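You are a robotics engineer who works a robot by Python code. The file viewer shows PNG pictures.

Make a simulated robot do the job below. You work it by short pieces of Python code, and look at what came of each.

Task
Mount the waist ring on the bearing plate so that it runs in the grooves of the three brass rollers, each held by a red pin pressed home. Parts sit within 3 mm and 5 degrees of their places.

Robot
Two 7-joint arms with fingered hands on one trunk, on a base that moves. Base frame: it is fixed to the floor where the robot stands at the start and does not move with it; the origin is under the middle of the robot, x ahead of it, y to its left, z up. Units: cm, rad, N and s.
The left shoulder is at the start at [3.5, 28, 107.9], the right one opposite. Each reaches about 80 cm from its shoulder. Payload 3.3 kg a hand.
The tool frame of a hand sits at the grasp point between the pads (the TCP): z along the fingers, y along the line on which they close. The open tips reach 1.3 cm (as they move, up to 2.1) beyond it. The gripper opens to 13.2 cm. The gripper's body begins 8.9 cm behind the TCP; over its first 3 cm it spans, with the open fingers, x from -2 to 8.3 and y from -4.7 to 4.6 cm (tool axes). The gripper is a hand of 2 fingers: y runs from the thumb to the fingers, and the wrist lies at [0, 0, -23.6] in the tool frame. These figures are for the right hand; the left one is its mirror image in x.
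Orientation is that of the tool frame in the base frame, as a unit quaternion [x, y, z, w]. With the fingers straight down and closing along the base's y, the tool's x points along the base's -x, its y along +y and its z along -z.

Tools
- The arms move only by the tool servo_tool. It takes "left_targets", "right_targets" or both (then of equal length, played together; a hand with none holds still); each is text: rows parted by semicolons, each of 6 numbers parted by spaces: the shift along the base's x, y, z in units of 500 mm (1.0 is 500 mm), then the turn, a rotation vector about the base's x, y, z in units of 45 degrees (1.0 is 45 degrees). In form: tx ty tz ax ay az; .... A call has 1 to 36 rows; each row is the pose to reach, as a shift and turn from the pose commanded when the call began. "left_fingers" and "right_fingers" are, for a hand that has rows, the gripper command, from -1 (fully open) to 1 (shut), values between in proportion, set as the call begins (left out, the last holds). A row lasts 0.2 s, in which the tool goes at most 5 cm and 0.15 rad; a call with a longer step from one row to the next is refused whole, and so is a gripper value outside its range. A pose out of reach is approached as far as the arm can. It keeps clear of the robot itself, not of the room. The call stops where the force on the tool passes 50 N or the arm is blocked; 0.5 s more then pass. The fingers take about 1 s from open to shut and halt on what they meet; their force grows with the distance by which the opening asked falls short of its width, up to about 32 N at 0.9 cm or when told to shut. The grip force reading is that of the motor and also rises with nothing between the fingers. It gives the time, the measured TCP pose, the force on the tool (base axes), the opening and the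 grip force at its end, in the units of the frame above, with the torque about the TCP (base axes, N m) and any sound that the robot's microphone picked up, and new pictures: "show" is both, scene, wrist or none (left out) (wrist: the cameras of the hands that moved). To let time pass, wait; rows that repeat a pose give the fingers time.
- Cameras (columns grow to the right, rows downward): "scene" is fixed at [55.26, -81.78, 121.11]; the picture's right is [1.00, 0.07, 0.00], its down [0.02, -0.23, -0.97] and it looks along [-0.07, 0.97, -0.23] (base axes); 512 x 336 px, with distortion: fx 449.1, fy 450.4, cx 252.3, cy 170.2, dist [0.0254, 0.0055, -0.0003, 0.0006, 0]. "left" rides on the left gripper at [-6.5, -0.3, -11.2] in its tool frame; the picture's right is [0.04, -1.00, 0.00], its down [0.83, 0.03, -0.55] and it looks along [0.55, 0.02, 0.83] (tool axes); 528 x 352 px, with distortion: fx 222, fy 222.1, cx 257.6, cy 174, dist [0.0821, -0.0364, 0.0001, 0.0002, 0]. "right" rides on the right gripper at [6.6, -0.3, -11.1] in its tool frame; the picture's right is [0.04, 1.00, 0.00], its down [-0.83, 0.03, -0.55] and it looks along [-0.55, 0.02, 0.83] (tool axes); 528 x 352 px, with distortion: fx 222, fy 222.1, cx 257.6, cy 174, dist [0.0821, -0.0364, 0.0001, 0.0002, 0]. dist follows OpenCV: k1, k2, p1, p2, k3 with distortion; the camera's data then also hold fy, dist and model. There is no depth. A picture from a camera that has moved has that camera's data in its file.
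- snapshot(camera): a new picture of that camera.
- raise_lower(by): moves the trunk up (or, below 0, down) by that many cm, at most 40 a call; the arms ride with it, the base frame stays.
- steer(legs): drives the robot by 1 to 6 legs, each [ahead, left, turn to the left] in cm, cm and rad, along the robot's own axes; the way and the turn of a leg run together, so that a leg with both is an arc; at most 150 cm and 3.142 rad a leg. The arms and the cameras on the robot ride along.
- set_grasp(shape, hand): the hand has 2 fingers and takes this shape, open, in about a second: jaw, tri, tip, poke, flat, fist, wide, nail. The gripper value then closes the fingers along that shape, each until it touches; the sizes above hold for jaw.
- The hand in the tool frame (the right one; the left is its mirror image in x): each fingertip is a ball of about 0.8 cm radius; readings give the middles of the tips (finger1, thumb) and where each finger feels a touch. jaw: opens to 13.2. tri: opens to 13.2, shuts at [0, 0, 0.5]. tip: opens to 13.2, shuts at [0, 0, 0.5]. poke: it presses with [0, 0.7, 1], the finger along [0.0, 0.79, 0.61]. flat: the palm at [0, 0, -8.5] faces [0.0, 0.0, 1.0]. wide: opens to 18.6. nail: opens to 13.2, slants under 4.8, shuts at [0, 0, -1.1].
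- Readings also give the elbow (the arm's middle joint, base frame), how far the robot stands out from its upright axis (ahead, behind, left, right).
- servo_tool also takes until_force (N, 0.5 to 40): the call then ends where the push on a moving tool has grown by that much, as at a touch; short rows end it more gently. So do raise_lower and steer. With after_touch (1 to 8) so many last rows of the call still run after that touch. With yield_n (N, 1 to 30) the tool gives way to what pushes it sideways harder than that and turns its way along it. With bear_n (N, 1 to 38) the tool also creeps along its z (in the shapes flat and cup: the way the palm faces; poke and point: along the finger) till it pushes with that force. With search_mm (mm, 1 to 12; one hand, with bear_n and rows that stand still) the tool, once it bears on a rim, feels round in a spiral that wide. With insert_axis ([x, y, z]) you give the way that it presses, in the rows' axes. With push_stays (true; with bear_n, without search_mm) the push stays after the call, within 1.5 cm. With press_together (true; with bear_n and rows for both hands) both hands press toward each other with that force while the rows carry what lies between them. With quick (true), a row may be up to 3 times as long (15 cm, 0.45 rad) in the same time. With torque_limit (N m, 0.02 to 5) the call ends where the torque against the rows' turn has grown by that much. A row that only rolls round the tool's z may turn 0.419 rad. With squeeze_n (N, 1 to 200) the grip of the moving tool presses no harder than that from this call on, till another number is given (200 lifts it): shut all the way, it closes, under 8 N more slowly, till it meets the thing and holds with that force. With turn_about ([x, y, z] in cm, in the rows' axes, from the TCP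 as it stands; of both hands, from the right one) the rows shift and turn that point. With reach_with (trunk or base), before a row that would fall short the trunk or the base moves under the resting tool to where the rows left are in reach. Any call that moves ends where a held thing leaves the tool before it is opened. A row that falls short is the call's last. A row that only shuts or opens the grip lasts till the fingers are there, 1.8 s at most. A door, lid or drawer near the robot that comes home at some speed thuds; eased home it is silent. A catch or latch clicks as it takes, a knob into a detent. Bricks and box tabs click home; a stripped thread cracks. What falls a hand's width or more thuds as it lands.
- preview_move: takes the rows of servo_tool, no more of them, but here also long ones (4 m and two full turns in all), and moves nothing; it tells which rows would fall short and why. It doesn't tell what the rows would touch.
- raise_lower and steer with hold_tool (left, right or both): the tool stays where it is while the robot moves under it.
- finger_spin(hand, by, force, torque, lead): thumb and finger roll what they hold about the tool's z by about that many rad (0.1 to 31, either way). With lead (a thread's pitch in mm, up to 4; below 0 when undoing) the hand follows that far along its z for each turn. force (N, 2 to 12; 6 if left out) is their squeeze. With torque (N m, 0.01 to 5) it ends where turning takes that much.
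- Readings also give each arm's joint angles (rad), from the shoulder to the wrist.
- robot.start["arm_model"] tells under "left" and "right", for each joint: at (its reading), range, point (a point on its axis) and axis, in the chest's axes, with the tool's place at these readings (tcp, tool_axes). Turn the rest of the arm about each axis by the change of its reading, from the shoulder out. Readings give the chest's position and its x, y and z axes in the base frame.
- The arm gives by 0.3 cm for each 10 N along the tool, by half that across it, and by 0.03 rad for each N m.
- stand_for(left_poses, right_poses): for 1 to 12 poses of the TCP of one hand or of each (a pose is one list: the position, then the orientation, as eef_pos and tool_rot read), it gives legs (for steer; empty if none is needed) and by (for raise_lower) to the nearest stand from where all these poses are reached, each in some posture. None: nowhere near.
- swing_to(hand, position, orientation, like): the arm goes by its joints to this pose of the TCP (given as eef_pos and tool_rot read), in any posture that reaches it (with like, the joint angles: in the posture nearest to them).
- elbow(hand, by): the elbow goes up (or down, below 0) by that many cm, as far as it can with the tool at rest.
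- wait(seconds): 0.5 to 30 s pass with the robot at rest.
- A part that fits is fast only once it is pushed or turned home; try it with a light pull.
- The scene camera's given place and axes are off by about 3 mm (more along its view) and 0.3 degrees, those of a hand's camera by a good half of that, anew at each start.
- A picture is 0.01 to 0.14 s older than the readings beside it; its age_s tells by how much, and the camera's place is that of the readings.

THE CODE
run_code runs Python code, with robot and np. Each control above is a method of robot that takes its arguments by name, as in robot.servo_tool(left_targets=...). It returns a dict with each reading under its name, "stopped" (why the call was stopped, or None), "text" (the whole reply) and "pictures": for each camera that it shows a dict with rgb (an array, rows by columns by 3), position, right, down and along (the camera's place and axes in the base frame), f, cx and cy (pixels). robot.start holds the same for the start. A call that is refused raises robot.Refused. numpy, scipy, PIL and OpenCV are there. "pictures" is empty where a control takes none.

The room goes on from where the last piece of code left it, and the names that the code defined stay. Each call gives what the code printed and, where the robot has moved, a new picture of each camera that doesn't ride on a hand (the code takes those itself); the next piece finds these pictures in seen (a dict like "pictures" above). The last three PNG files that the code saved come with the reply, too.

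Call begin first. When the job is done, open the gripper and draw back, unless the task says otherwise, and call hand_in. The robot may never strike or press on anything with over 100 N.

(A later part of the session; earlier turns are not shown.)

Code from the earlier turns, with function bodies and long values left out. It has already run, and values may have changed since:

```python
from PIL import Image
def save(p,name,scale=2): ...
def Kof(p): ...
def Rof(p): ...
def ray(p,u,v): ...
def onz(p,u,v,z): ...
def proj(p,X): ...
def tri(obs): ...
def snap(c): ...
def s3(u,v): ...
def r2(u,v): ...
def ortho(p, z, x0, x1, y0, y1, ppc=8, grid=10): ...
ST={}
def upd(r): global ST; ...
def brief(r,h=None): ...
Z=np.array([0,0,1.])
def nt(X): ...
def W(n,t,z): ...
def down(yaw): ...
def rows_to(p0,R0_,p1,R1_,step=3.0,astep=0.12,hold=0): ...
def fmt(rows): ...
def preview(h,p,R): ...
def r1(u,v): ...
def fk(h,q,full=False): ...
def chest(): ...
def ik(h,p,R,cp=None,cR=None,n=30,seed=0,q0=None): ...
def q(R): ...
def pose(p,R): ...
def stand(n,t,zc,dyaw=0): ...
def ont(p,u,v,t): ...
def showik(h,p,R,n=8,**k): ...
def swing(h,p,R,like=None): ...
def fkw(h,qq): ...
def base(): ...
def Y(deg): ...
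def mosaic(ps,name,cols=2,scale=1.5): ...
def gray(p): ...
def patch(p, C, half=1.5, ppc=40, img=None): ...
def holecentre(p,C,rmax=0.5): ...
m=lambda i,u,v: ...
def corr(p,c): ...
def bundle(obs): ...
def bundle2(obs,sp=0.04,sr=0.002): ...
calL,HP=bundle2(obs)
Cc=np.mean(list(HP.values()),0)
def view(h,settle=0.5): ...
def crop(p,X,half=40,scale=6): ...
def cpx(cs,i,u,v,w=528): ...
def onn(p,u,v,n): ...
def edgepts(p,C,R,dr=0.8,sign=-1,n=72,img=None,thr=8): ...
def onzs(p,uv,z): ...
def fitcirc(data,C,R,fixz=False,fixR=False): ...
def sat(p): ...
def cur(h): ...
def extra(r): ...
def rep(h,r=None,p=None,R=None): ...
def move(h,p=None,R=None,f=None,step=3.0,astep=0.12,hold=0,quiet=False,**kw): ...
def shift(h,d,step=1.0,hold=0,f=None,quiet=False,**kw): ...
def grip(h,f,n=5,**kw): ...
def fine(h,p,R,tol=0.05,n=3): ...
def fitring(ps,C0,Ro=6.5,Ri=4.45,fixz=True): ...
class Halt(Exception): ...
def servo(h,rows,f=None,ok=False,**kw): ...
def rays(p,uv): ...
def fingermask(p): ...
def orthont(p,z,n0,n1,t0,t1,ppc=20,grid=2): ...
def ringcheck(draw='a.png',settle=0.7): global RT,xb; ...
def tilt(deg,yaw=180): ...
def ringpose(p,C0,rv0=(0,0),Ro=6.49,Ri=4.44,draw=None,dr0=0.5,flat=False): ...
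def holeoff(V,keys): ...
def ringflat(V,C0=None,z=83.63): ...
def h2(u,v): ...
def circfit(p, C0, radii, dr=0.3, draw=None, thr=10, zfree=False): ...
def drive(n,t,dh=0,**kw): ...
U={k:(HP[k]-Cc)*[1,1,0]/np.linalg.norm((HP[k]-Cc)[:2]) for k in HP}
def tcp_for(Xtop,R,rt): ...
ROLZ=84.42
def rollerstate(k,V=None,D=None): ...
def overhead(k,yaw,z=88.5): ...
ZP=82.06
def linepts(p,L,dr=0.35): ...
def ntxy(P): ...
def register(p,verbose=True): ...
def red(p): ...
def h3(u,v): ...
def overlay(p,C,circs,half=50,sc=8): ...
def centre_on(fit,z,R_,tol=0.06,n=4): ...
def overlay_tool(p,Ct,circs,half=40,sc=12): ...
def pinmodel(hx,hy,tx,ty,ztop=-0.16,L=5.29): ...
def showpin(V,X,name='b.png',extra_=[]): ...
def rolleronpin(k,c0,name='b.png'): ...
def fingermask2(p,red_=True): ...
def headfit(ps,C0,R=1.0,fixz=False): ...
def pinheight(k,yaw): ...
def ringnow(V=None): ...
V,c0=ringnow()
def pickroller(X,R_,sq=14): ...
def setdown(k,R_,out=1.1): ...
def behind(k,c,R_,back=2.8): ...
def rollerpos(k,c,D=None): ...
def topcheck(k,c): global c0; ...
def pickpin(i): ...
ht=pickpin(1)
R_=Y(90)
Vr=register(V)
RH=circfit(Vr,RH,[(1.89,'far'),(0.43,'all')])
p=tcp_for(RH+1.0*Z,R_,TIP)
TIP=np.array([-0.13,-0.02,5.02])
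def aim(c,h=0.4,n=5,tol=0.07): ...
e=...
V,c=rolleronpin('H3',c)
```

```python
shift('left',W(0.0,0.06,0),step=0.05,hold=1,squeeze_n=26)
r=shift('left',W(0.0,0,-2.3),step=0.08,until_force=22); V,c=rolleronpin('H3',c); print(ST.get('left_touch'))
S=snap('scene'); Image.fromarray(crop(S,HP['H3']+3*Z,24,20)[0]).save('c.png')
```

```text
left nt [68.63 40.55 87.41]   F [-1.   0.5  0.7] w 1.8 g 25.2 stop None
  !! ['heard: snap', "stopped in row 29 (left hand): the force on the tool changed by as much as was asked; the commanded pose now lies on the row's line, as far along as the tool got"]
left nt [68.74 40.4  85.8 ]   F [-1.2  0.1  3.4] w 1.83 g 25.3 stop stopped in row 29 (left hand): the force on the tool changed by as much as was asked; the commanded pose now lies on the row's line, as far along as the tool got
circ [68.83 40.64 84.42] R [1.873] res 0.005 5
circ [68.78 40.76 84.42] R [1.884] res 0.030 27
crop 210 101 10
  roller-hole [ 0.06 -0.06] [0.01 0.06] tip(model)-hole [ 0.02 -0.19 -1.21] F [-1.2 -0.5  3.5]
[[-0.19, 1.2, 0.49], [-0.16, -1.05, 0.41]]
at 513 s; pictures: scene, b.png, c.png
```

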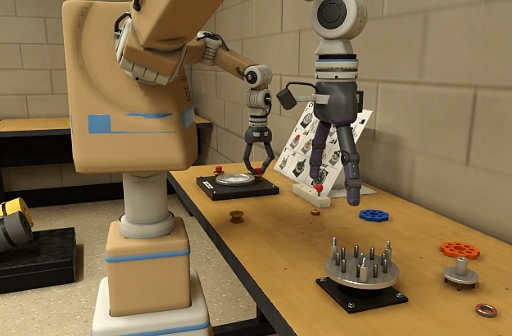

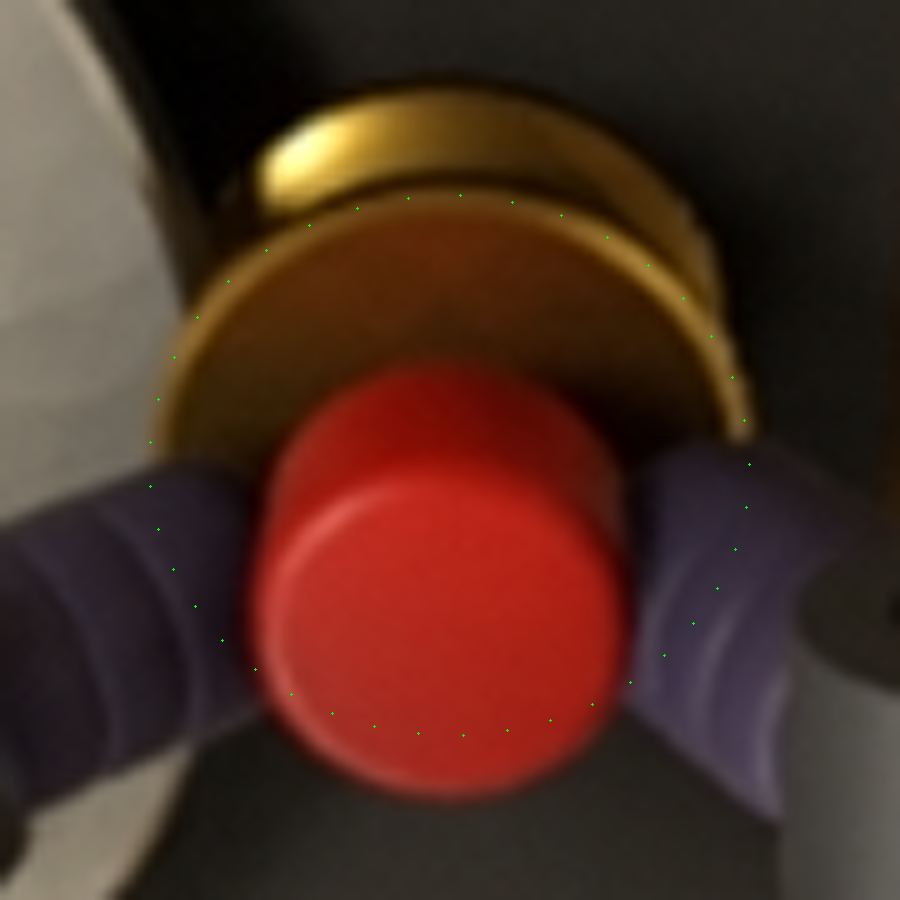

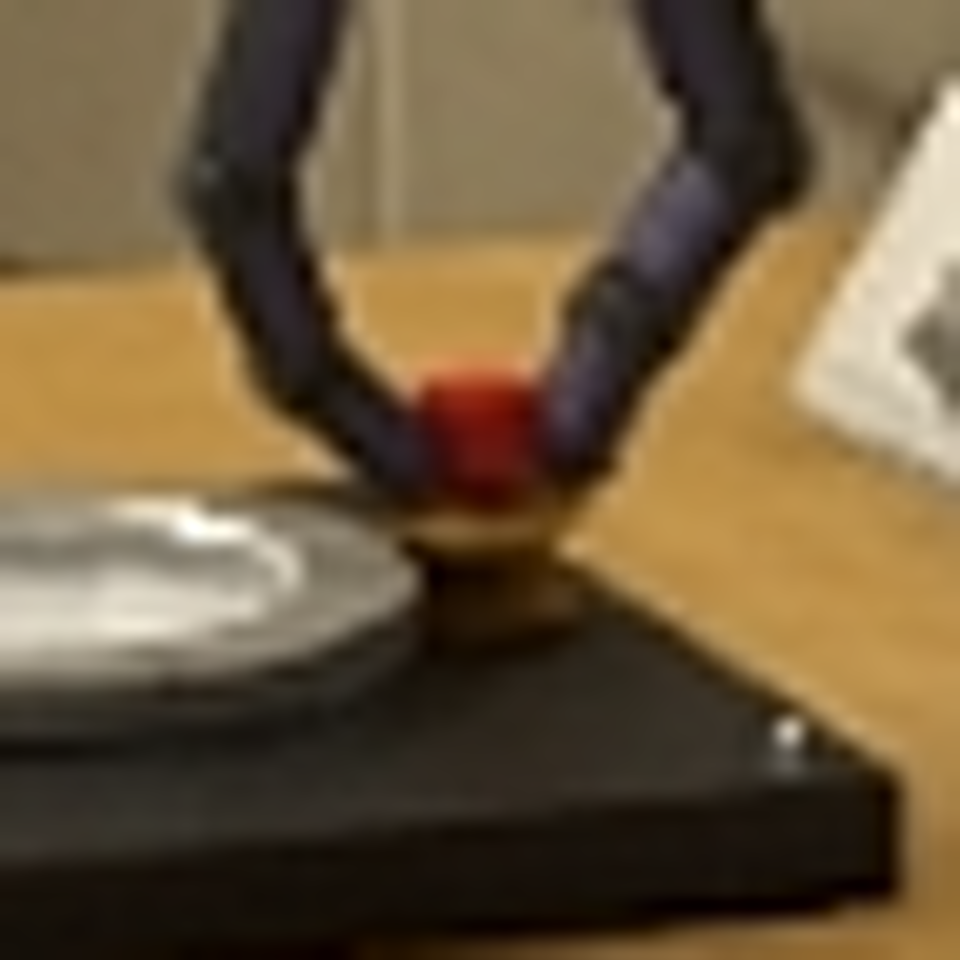

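```python
shift('left',0.4*Z,step=0.04,until_force=6); V=view('left'); print(ST['left_mean force'],V['tcp'][2])
grip('left',0.3,n=5); shift('left',4*Z,step=0.8)
move('left',W(64,38,95),Y(150),f=-0.2)
V=register(view('left')); c0=ringflat(V,c0); print('ring off',nt(c0-Cc).round(2),{k:round(float(np.linalg.norm((c0-HP[k])[:2])),2) for k in HP}); save(V,'a.png')
drive(22,-6,0); print(nt(ST['right_eef_pos']),nt(ST['left_eef_pos']))
```

```text
left nt [68.63 40.49 85.91]   F [-1.   0.2 -5.8] w 1.76 g 25.8 stop None
[-0.08, -0.86, -5.35] 85.91418650593951
left nt [68.64 40.51 85.89]   F [-0.7 -0.3  0.7] w 4.57 g 0.1 stop None
  tips [[0.01, 3.1, 0.51], [0.04, -3.18, 0.56]] []
left nt [68.82 40.56 90.23]   F [0.8 0.2 0.3] w 4.57 g 0.2 stop None
left nt [63.85 37.96 95.03] err [-0.15 -0.04  0.03] rerr 0.004 F [-0.1  0.2 -0.5] w 7.83 g 0.1 stop None
  reg [0.01 0.   0.04] [-0.2 -1.1 -0.6] [0, 11, 62, 23, 0, 0, 0, 0] res 0.006
ring [60.73 40.74 83.63] R 6.492 res 0.011 82
ring off [-0.17  0.05  1.57] {'H1': 7.83, 'H2': 7.74, 'H3': 8.04}
base [21.704 -6.466  0.002] None []
[ 49.36  -49.716 103.46 ] [54.372 29.584 95.14 ]
at 525 s; pictures: scene, a.png
```

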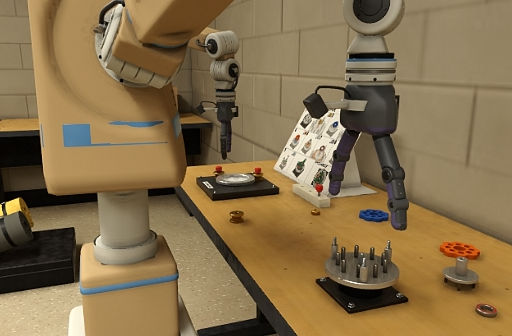

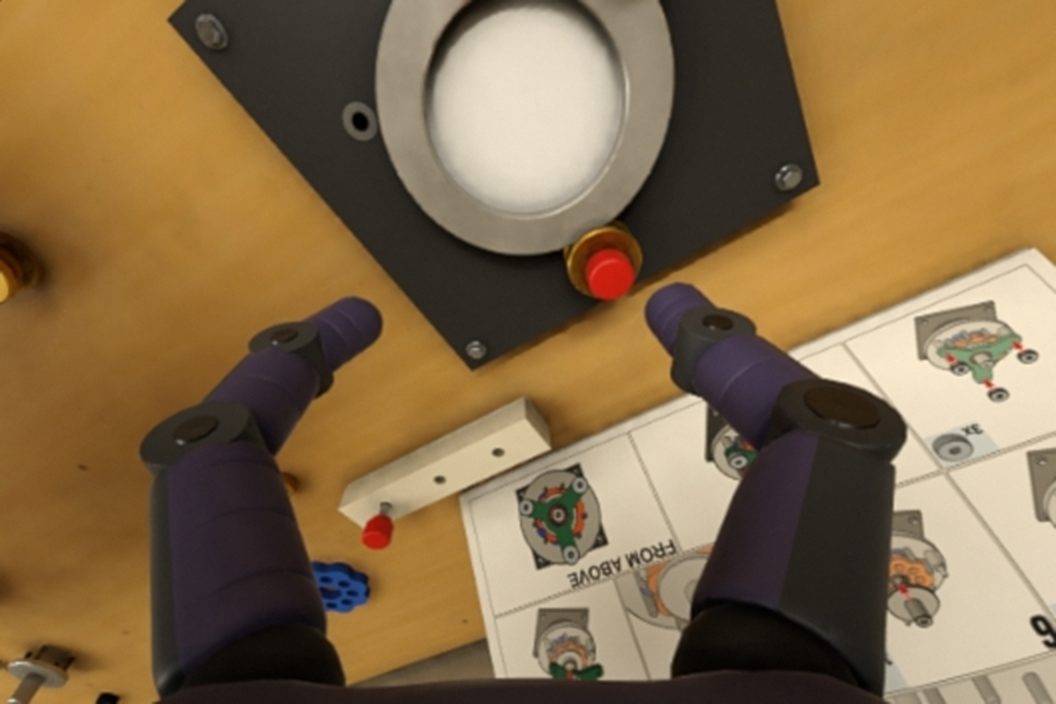

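```python
RT_=pickroller(W(51.35,10.2,82.33),Y(200),sq=12)
```

```text
left nt [51.12 10.32 89.96] err [-0.23  0.12 -0.04] rerr 0.003 F [0.5 0.6 0.6] w 5.52 g 0.1 stop None
circ [51.1  10.27 82.33] R [1.856 0.394] res 0.021 93
left nt [51.39 10.14 84.42] err [ 0.28 -0.13 -0.08] rerr 0.003 F [ 0.5 -0.1 -0.9] w 5.54 g 0.1 stop None
[1.658, 0.307, -2.042, 2.04, -1.136, -0.138, 2.03]
circ [51.34 10.27 82.33] R [1.862 0.417] res 0.018 96
  err [-0.24  0.14 -2.79]
circ [51.25 10.33 82.33] R [1.856 0.496] res 0.013 97
  err [-0.03  0.08 -0.02]
circ [51.2  10.32 82.33] R [1.875 0.457] res 0.015 97
  err [-0.11  0.03 -0.01]
circ [51.28 10.35 82.33] R [1.9   0.462] res 0.020 97
  err [ 0.05  0.07 -0.13]
circ [51.28 10.35 82.33] R [1.9   0.462] res 0.020 97
left nt [51.24 10.29 81.73]   F [-0.1  0.3  0.1] w 2.57 g 12.1 stop None
  tips [[-0.03, 2.14, 0.45], [-0.03, -2.06, 0.43]] [('left_touch', [[0.12, 1.99, 0.62], [0.12, -1.71, -0.04]])]
circ [51.47 10.21 82.33] R [1.884 0.444] res 0.017 86
in tool [ 0.19  0.15 -0.6 ]
left nt [51.18 10.21 82.85]   F [ 0.8  0.3 -1.8] w 2.57 g 11.5 stop None
circ [51.41 10.16 83.44] R [1.887 0.445] res 0.018 88
in tool [ 0.19  0.15 -0.6 ] [0.16, -0.32, -1.44] [[0.06, 2.03, 0.55], [0.13, -1.66, 0.03]]
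at 539 s; pictures: scene, b.png
```

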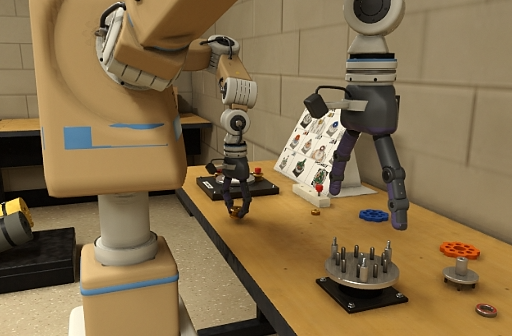

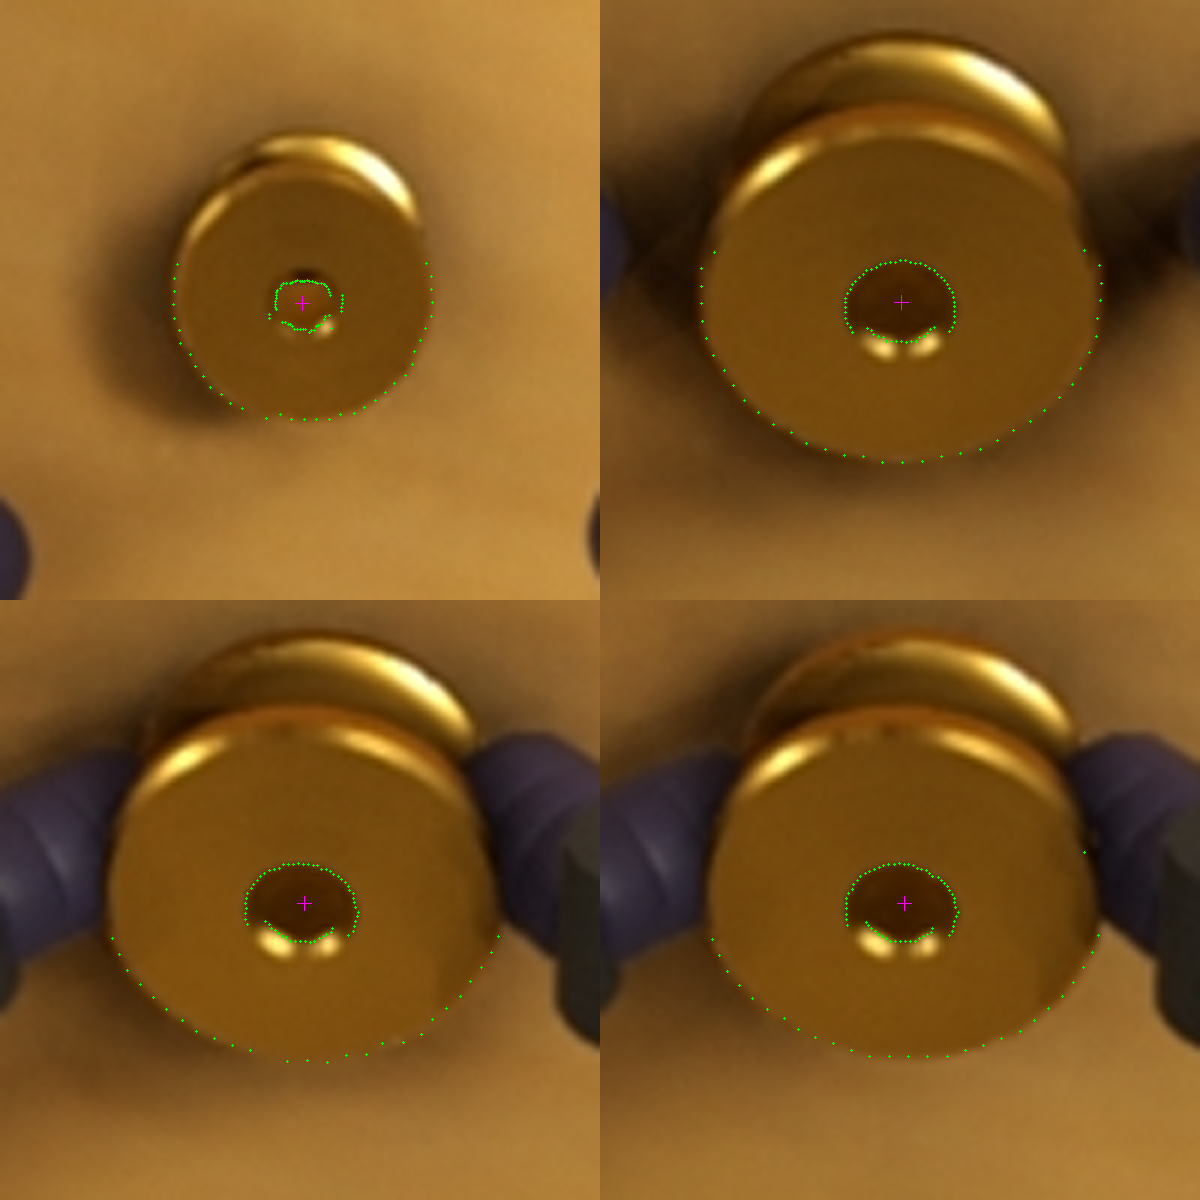

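```python
move('left',W(54,14,86),Y(190),step=1.0,astep=0.07)
move('left',W(57,23,87),Y(120),step=1.0,astep=0.07)
c=setdown('H1',Y(60),1.2)
```

```text
left nt [54.05 14.25 85.94] err [ 0.05  0.25 -0.06] rerr 0.004 F [-0.1  0.6 -1.5] w 2.58 g 11.7 stop None
left nt [56.92 22.89 86.99] err [-0.08 -0.11 -0.01] rerr 0.006 F [-0.1  0.8 -1.5] w 2.45 g 11.7 stop None
left nt [56.93 23.05 90.09] err [0.02 0.16 0.09] rerr 0.002 F [ 0.7  0.3 -1.3] w 2.45 g 11.9 stop None
left nt [56.47 32.98 89.85] err [-0.13  0.06 -0.05] rerr 0.008 F [ 0.3  0.3 -1.5] w 2.45 g 12.1 stop None
left nt [56.64 32.81 85.63] err [ 0.05 -0.11 -0.07] rerr 0.002 F [ 0.  -0.2 -1.7] w 2.45 g 11.8 stop None
left nt [56.49 32.85 85.86] err [-0.11 -0.07  0.16] rerr 0.002 F [-0.1  0.2 -1.2] w 2.45 g 12.0 stop None
circ [56.29 32.7  86.46] R [1.853 0.424] res 0.011 93
[ 0.23  0.11 -0.6 ] [1.763, 0.977, -2.131, 1.841, -1.141, -0.012, -1.264] to ring 9.18
  !! ["stopped in row 20 (left hand): the force on the tool changed by as much as was asked; the commanded pose now lies on the row's line, as far along as the tool got"]
left nt [56.61 32.89 83.72]   F [-0.7 -0.4 -1.8] w 2.52 g 12.3 stop stopped in row 20 (left hand): the force on the tool changed by as much as was asked; the commanded pose now lies on the row's line, as far along as the tool got
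top z by hand 84.32746181361766
left nt [56.62 32.92 83.69]   F [ 0.2  0.5 -0.9] w 4.94 g 0.0 stop None
  tips [[-0.03, 3.3, 0.54], [0.01, -3.28, 0.51]] []
circ [56.44 32.77 84.42] R [1.889 0.427] res 0.010 96
roller-hole [-0.53 -1.1   2.35]
at 560 s; pictures: scene, a.png
```

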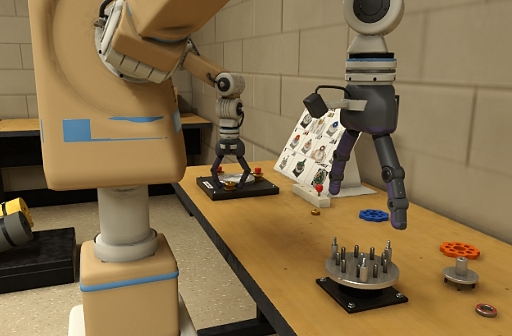

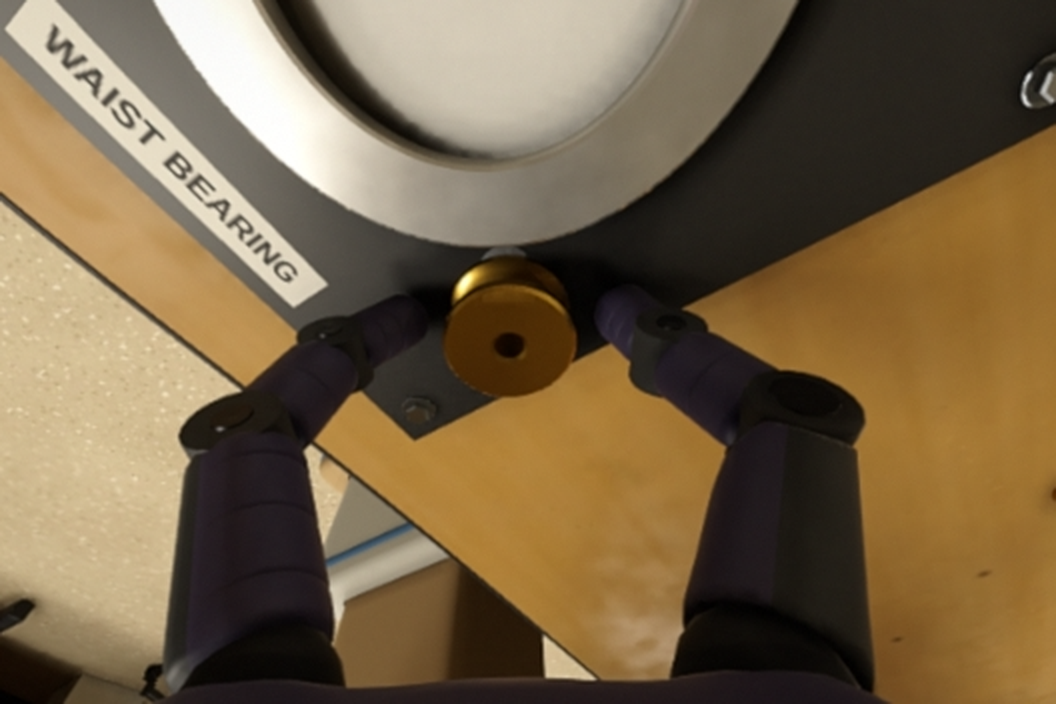

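```python
R_=Y(60); k='H1'
shift('left',0.5*Z,step=0.25,quiet=True)
p=c+2.9*U[k]; p[2]=84.25; move('left',p,R_,step=0.4); grip('left',0.8,n=5)
p[2]=83.78; move('left',p,R_,step=0.15); fine('left',p,R_,tol=0.1,n=2)
def rollerpos(k,c,D=None):
    V0=view('left'); cu=circfit(V0,c,[(1.88,'far'),(0.43,'all')],dr=0.35); V=register(V0); c=circfit(V,cu,[(1.88,'far'),(0.43,'all')],dr=0.35,draw=D); cr=ringflat(V,c0)
    print('  roller-hole',nt(c-HP[k])[:2].round(2),'unreg',nt(cu-HP[k])[:2].round(2),'ring off',nt(cr-Cc)[:2].round(2),'roller-ring %.2f'%np.linalg.norm((c-cr)[:2]),'roller in tool',V0['R'].inv().apply(cu-V0['tcp']).round(2),'F',nt(ST['left_mean force']).round(1)); return V,c
V,c=rollerpos(k,c)
p=HP[k]+(2.0+0.55)*U[k]; p[2]=83.72
move('left',p,R_,step=0.1,until_force=3); V,c=rollerpos(k,HP[k]+0.55*U[k]+(ROLZ-ZP)*Z); save(V,'a.png')
```

```text
left nt [55.07 30.48 84.29] err [0.08 0.22 0.04] rerr 0.002 F [ 0.1 -0.2  0.8] w 4.94 g 0.0 stop None
left nt [55.04 30.47 84.26]   F [ 1.6 -0.7 -0.8] w 1.34 g 0.0 stop None
  tips [[-0.05, 1.53, 0.49], [-0.04, -1.5, 0.5]] []
left nt [54.94 30.26 83.66] err [-0.06  0.   -0.12] rerr 0.003 F [ 0.3 -0.5 -0.2] w 1.35 g 0.0 stop None
left nt [54.91 30.12 83.79] err [-0.09 -0.13  0.01] rerr 0.009 F [0.2 0.  0.5] w 1.35 g 0.1 stop None
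circ [56.34 32.72 84.42] R [1.875 0.448] res 0.014 98
  reg [-0.05 -0.05  0.07] [ 0.1  0.2 -1.8] [30, 0, 39, 0, 15, 12, 4, 0] res 0.012
circ [56.43 32.75 84.42] R [1.865 0.443] res 0.014 97
ring [60.7  40.52 83.63] R 6.294 res 0.009 28
  roller-hole [-0.55 -1.12] unreg [-0.63 -1.15] ring off [-0.2  -0.17] roller-ring 8.86 roller in tool [-2.97  0.06 -0.61] F [-0.1  0.2  0. ]
left nt [55.71 31.66 83.71] err [ 0.   -0.   -0.01] rerr 0.006 F [-0.5  0.3  0.8] w 1.33 g 0.1 stop None
circ [56.68 33.42 84.43] R [1.915 0.446] res 0.011 86
  reg [ 0.01  0.02 -0.05] [-1.9  0.2 -0.7] [31, 0, 50, 0, 21, 17, 0, 0] res 0.007
circ [56.63 33.41 84.43] R [1.924 0.447] res 0.010 86
ring [60.84 40.75 83.63] R 6.496 res 0.016 40
  roller-hole [-0.35 -0.46] unreg [-0.29 -0.45] ring off [-0.05  0.06] roller-ring 8.46 roller in tool [-1.99  0.03 -0.75] F [ 0.3 -0.4  0.2]
at 572 s; pictures: scene, a.png
```

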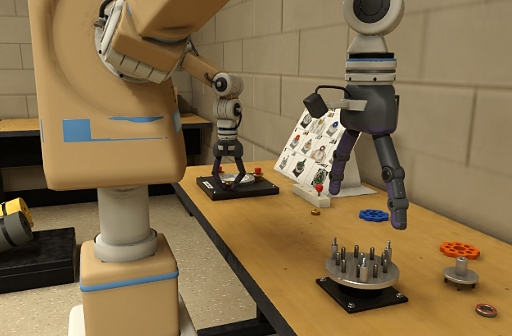

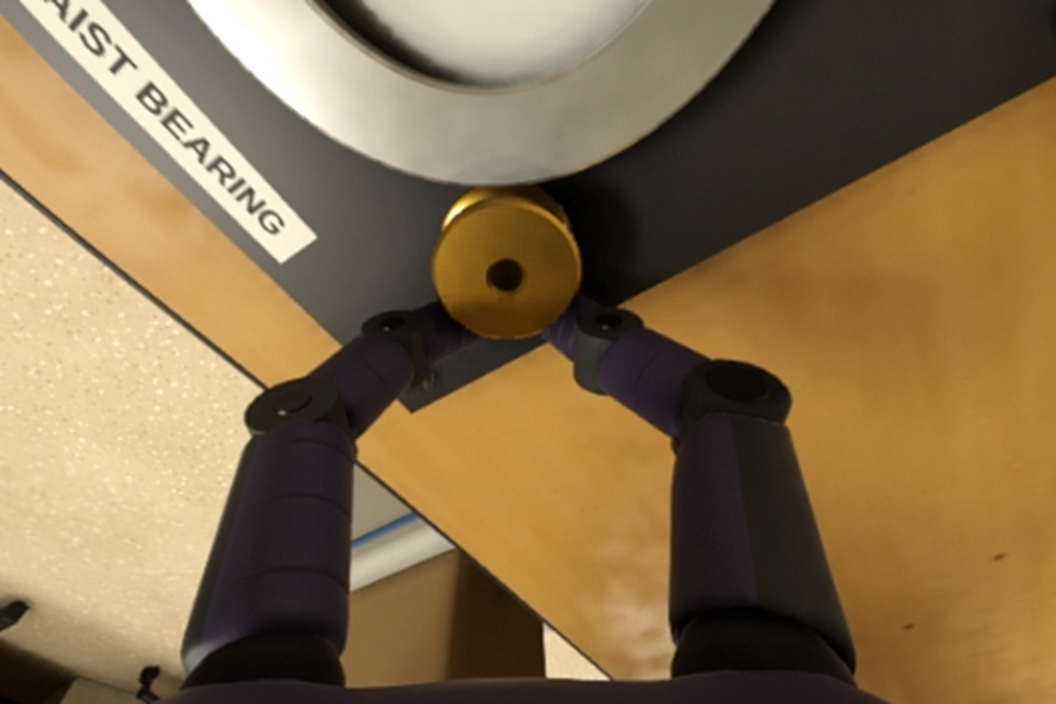

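```python
e=(HP[k]-c)*[1,1,0]
shift('left',e*0.75,step=0.06,until_force=3); V,c=rollerpos(k,c+e*0.75)
e=(HP[k]-0.08*U[k]-c)*[1,1,0]
if -(e@U[k])>0.06: shift('left',e*0.8,step=0.05,until_force=3); V,c=rollerpos(k,c+e*0.8)
Va=V
shift('left',1.2*U[k],step=0.3); shift('left',7*Z,step=1)
move('left',W(58,36,93),Y(90),f=-1)
V,c=topcheck(k,c); mosaic([Va,V],'a.png')
```

```text
left nt [55.96 31.84 83.61]   F [-0.1 -0.9  1.6] w 1.43 g 0.1 stop None
circ [56.96 33.55 84.43] R [1.892 0.441] res 0.010 87
  reg [-0.09  0.03  0.  ] [-2.9 -0.9  0.4] [31, 0, 50, 0, 22, 19, 0, 0] res 0.008
circ [56.97 33.68 84.43] R [1.89 0.44] res 0.010 87
ring [60.79 40.72 83.63] R 6.461 res 0.014 43
  roller-hole [-0.01 -0.2 ] unreg [-0.01 -0.32] ring off [-0.1   0.03] roller-ring 8.01 roller in tool [-1.98 -0.02 -0.8 ] F [-1.  -0.8  1.5]
left nt [56.13 32.32 83.57]   F [-0.7 -1.2  0.4] w 1.5 g 3.6 stop None
circ [57.23 34.16 84.43] R [1.869 0.436] res 0.014 86
  reg [ 0.06 -0.02 -0.09] [-0.6  1.7 -0.9] [32, 0, 51, 0, 23, 20, 0, 0] res 0.007
circ [57.18 34.04 84.43] R [1.89  0.442] res 0.016 86
ring [60.9  40.81 83.63] R 6.484 res 0.014 42
  roller-hole [0.21 0.17] unreg [0.25 0.29] ring off [0.01 0.12] roller-ring 7.72 roller in tool [-2.15 -0.04 -0.87] F [-0.9 -1.4  0.1]
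left nt [55.44 31.11 83.49]   F [-0.5  0.1  0.7] w 1.44 g 0.2 stop None
left nt [55.6  31.26 90.66]   F [-0.1  0.8 -0.2] w 1.45 g 0.1 stop None
left nt [57.71 35.9  92.98] err [-0.29 -0.1  -0.02] rerr 0.007 F [-0.5  0.  -0.5] w 13.12 g 0.0 stop None
  reg [ 0.08 -0.07  0.25] [-0.9  2.6  1.2] [41, 25, 58, 0, 22, 22, 0, 0] res 0.009
circ [57.01 33.98 84.43] R [1.9   0.417] res 0.013 96
ring [60.69 40.65 83.63] R 6.410 res 0.007 65
  roller-hole [0.04 0.11] ring off [-0.2  -0.04] roller-ring 7.62
at 582 s; pictures: scene, a.png
```

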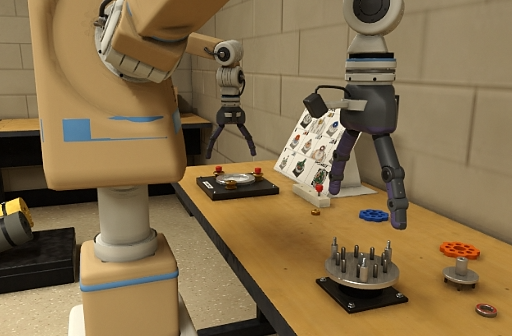

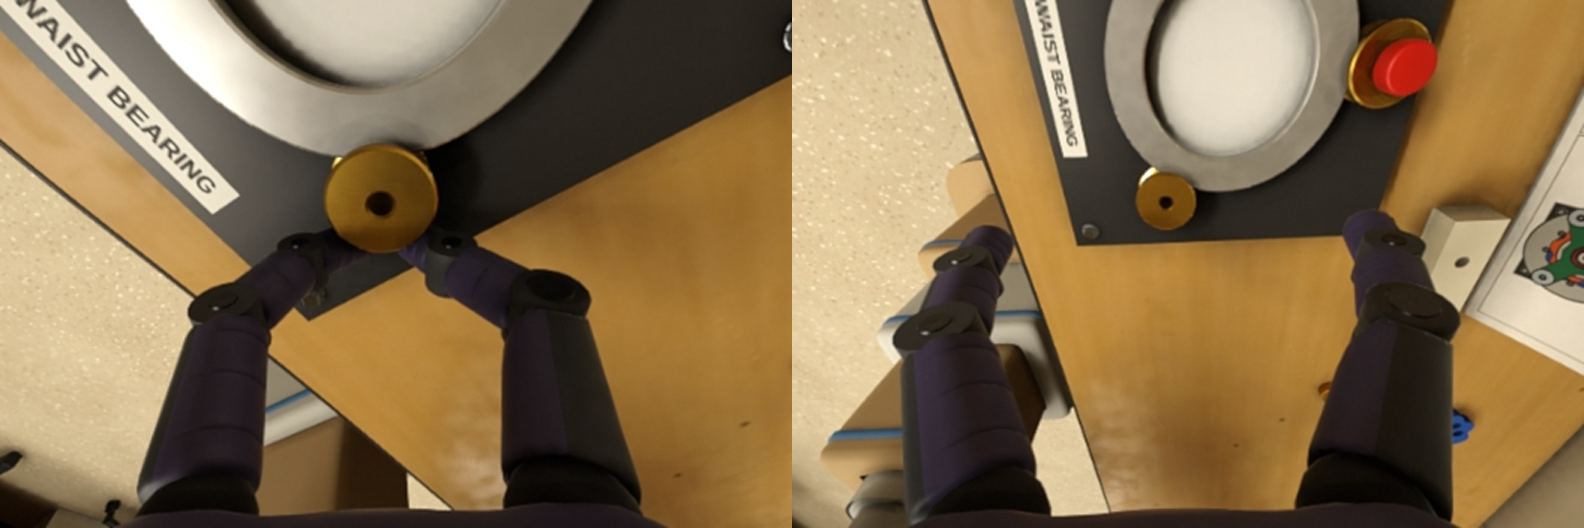

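```python
RH=c.copy()
move('left',W(62,30,95),Y(90),f=0.42)
drive(27,-3,-0.06); print(nt(ST['right_eef_pos']))
ht=pickpin(0)
```

```text
left nt [62.07 29.98 94.87] err [ 0.07 -0.02 -0.13] rerr 0.005 F [-0.9  0.6  0.1] w 8.69 g 0.0 stop None
base [26.725 -2.821 -0.055] None []
[ 52.118 -47.599 103.38 ]
left nt [78.86 15.8  93.07] err [-0.04 -0.41  0.07] rerr 0.009 F [-0.1 -0.7 -0.4] w 3.76 g 0.0 stop None
left nt [78.81 16.36 87.86] err [-0.09  0.15 -0.14] rerr 0.001 F [-0.7 -1.4  0.1] w 3.76 g 0.0 stop None
[1.655, 0.131, -2.147, 0.869, -1.155, 0.408, -0.705]
head [78.78 16.23 85.55] R 1.064 res 0.004 [34]
  err [-0.08 -0.13 -2.41]
head [78.9  16.22 85.55] R 1.075 res 0.003 [34]
  err [ 0.05 -0.13 -0.03]
head [78.9  16.22 85.55] R 1.073 res 0.005 [34]
  err [ 0.05 -0.13 -0.03]
head [78.9  16.22 85.55] R 1.071 res 0.003 [34]
  err [ 0.03 -0.08  0.01]
head [79.01 16.2  85.55] R 1.072 res 0.005 [34]
  err [ 0.    0.03 -0.  ]
left nt [79.01 16.18 85.42]   F [-0.2 -0.2  0.5] w 1.73 g 15.9 stop None
  tips [[0.01, 1.63, 0.47], [-0.06, -1.65, 0.37]] [('left_touch', [[0.0, 1.04, 0.48], [-0.01, -1.12, 0.39]])]
head [79.04 16.17 85.55] R 1.076 res 0.006 [23]
head in tool [ 0.01 -0.03 -0.13] [-0.11, -0.26, -0.37]
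left nt [79.01 16.17 89.72]   F [-0.4 -0.8 -0.8] w 1.73 g 16.4 stop None
[-0.2, -0.02, -0.03] [[-0.05, 1.14, 0.62], [0.06, -1.12, 0.37]] 1.73
at 603 s; pictures: scene, a.png
```

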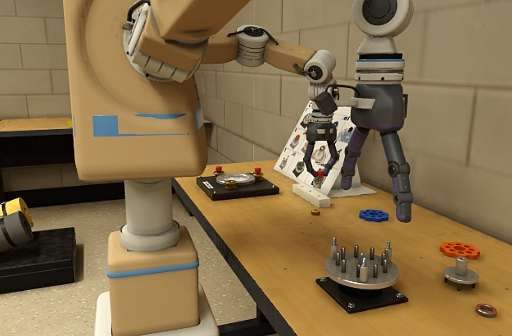

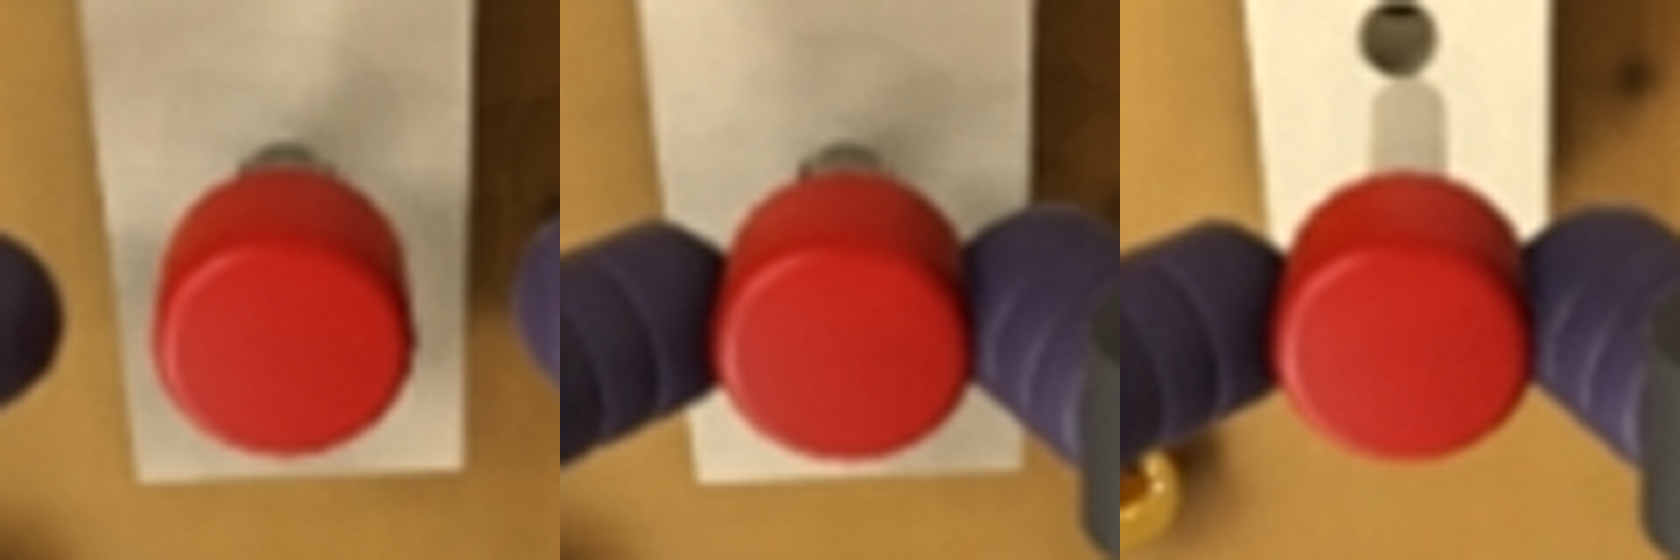

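```python
TIP=np.array([0.02,-0.03,5.15])
move('left',W(72,20,92.5),Y(110),step=1.2,astep=0.07)
drive(22,3,0)
R_=Y(180)
move('left',tcp_for(RH+2.8*Z+W(-3.5,0,0),R_,TIP),R_,step=1.2,astep=0.07)
V=view('left'); Image.fromarray(overlay_tool(V,[0,0,2],pinmodel(ht[0],ht[1],TIP[0],TIP[1],ht[2]))).save('c.png')
p=tcp_for(RH+1.0*Z,R_,TIP); move('left',p+1.5*Z,R_,step=1); move('left',p,R_,step=0.3); fine('left',p,R_,tol=0.08,n=2); print(ST['left_joint angles'])
V=register(view('left')); c=circfit(V,RH,[(1.89,'far'),(0.43,'all')],dr=0.25); print('roller-hole',nt(c-HP['H1'])); save(V,'a.png')
V=view('left'); c=circfit(V,RH,[(1.89,'far'),(0.43,'all')],dr=0.25); showpin(V,c)
```

```text
left nt [71.94 20.02 92.26] err [-0.06  0.02 -0.24] rerr 0.008 F [ 0.3 -0.1  0. ] w 1.73 g 15.5 stop None
base [22.444  2.956  0.003] None []
left nt [53.5  33.8  92.39] err [ 0.01 -0.15  0.01] rerr 0.001 F [-0.2 -0.5  0. ] w 1.73 g 15.9 stop None
crop 215 108 12
left nt [57.08 34.12 92.27] err [0.09 0.17 0.19] rerr 0.009 F [ 0.5 -0.2 -0.4] w 1.73 g 16.2 stop None
left nt [56.97 33.87 90.54] err [-0.02 -0.08 -0.04] rerr 0.002 F [ 0.1  0.7 -0.9] w 1.73 g 15.5 stop None
left nt [56.93 33.91 90.4 ] err [-0.06 -0.04 -0.18] rerr 0.006 F [-0.5  0.6  0.2] w 1.73 g 15.9 stop None
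[1.84, 0.792, -2.051, 2.012, -1.227, 0.033, 1.182]
  reg [ 0.   -0.06 -0.11] [-0.   2.3  1.8] [32, 30, 50, 53, 24, 24, 4, 0] res 0.012
circ [56.97 33.98 84.43] R [1.875 0.411] res 0.020 71
roller-hole [0.001 0.108 2.36 ]
circ [56.9  33.94 84.43] R [1.862 0.417] res 0.017 71
crop 215 96 12
bore in tool [-0.02 -0.02  5.97] tip [ 0.02 -0.03  5.15]
at 617 s; pictures: scene, c.png, a.png, b.png
```

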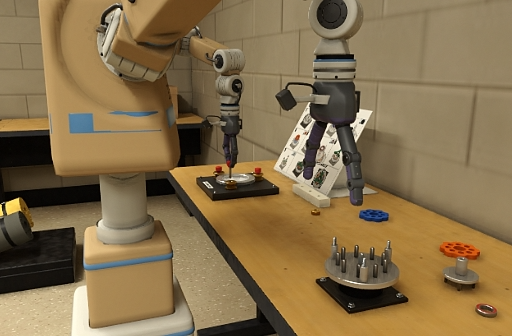

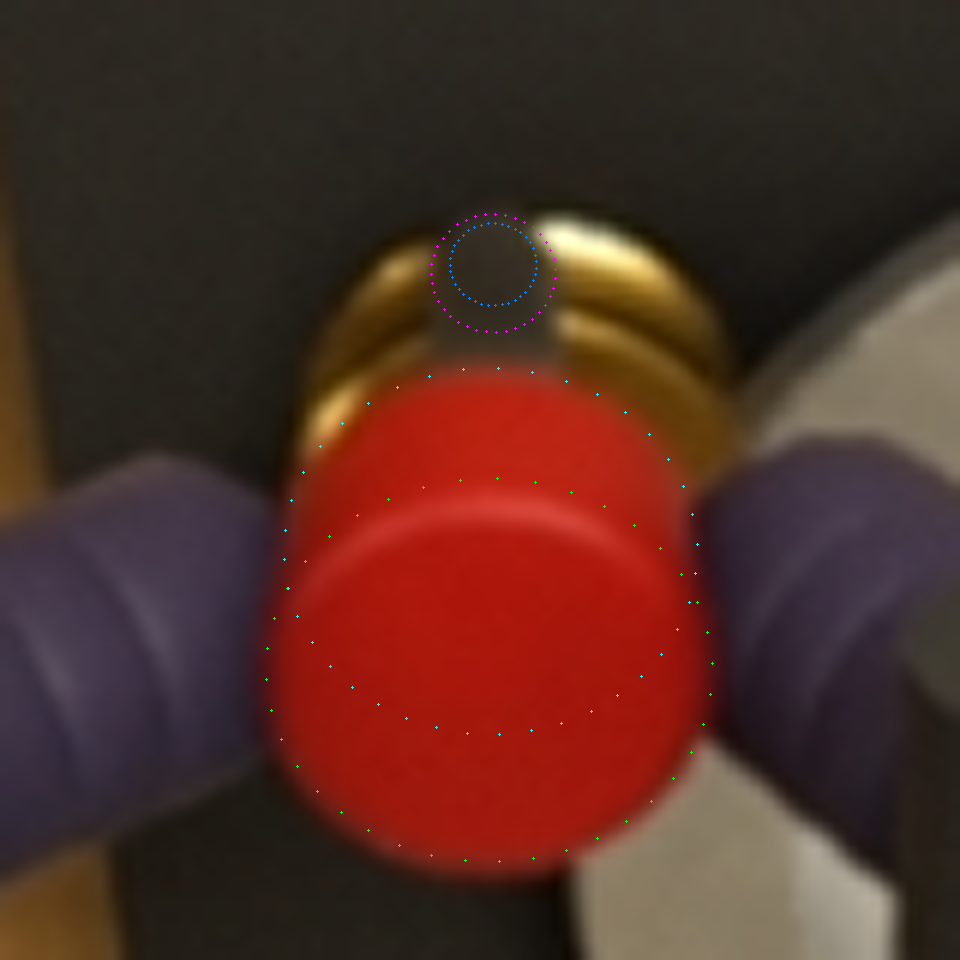

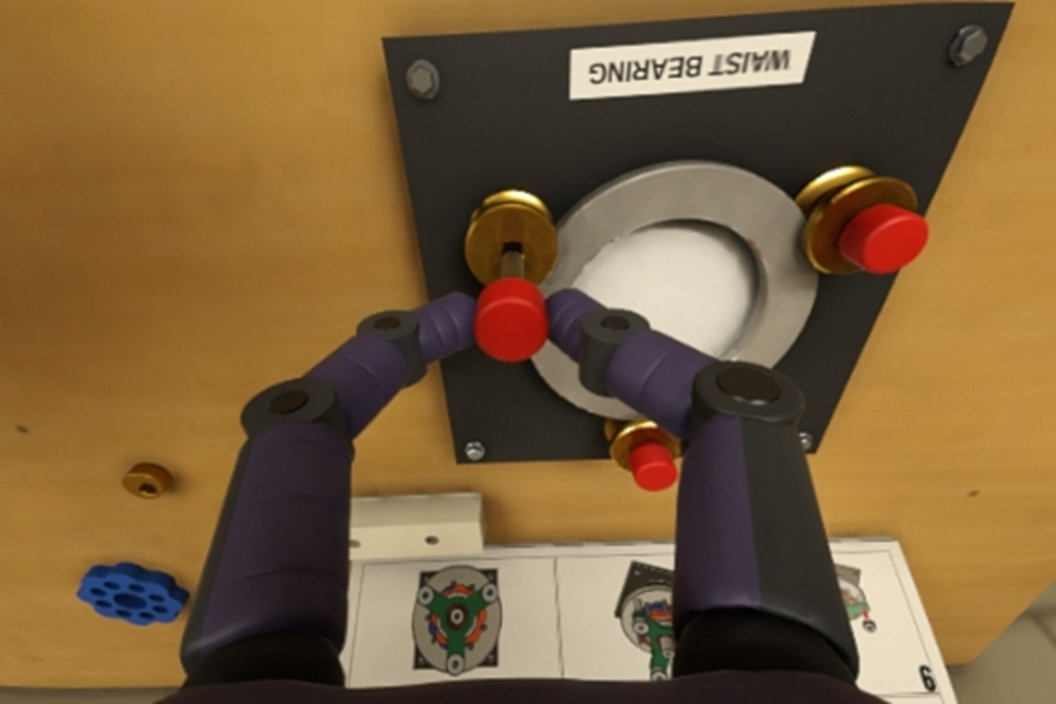

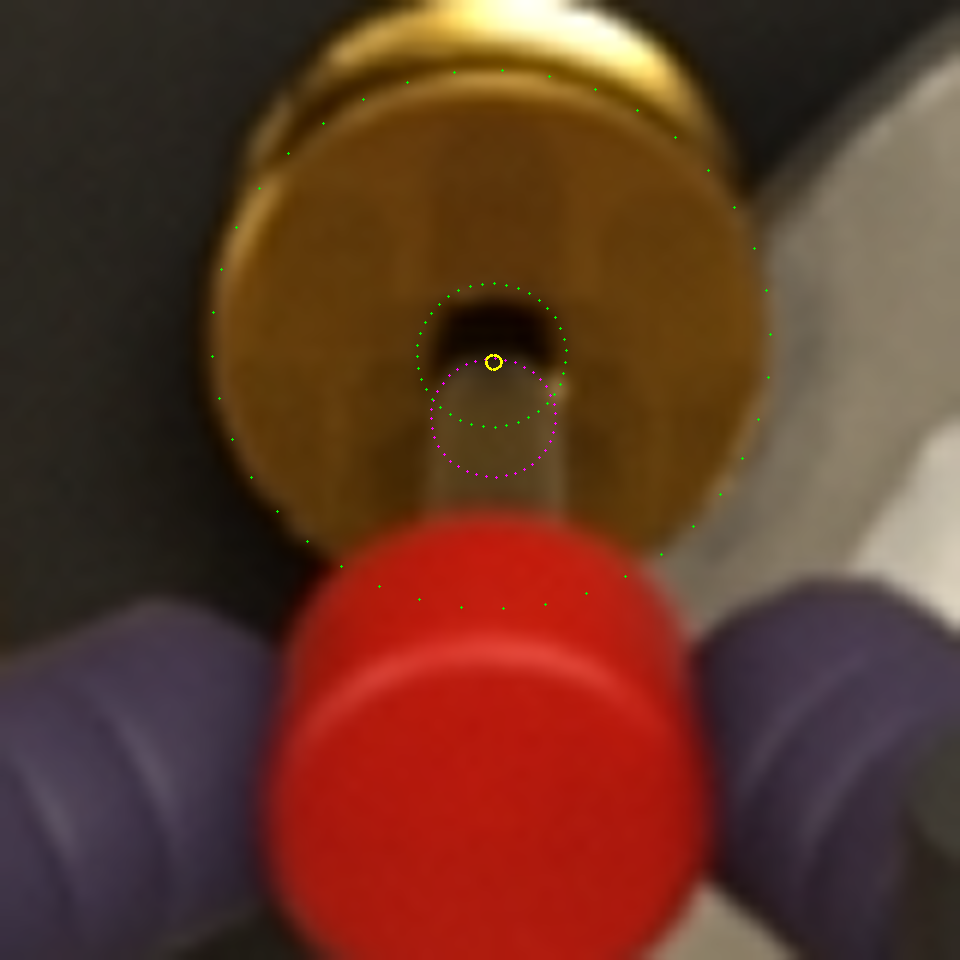

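```python
TIP=np.array([0.0,-0.03,5.15])
V,c,e=aim(c)
if np.linalg.norm(e[:2])<0.12:
    r=shift('left',(e[2]-0.4-1.8)*Z,step=0.1,until_force=3); V,c=rolleronpin('H1',c)
    if not r['stopped']:
        for i in range(2):
            e=(HP['H1']-c)*[1,1,0]
            if np.linalg.norm(e)<0.08: break
            shift('left',e*0.6,step=0.04,hold=1); V,c=rolleronpin('H1',c)
        shift('left',-0.9*Z,step=0.06,until_force=5); V,c=rolleronpin('H1',c)
```

```text
circ [56.84 33.96 84.43] R [1.875 0.427] res 0.049 82
  tip->bore [-0.08  0.   -0.42]
circ [57.07 34.01 84.43] R [1.878 0.437] res 0.015 67
  tip->bore [ 0.2  -0.07 -0.18]
circ [57.08 33.98 84.43] R [1.903 0.425] res 0.018 68
  tip->bore [ 0.07 -0.03 -0.18]
circ [56.97 34.01 84.43] R [1.886 0.416] res 0.023 67
  tip->bore [-0.01 -0.02  0.03]
crop 215 96 12
bore in tool [-0.01 -0.01  5.52] tip [ 0.   -0.03  5.15]
  !! ["stopped in row 22 (left hand): the force on the tool changed by as much as was asked; the commanded pose now lies on the row's line, as far along as the tool got"]
left nt [57.13 33.69 88.07]   F [ 0.2 -0.8 -0.6] w 1.73 g 15.6 stop stopped in row 22 (left hand): the force on the tool changed by as much as was asked; the commanded pose now lies on the row's line, as far along as the tool got
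circ [56.89 33.87 84.43] R [1.849] res 0.006 13
circ [56.86 33.89 84.43] R [1.853] res 0.016 36
crop 210 101 10
  roller-hole [-0.08  0.  ] [-0.11  0.02] tip(model)-hole [0.09 0.09 0.95] F [-0.1 -0.1 -0.6]
at 628 s; pictures: scene, a.png, b.png
```

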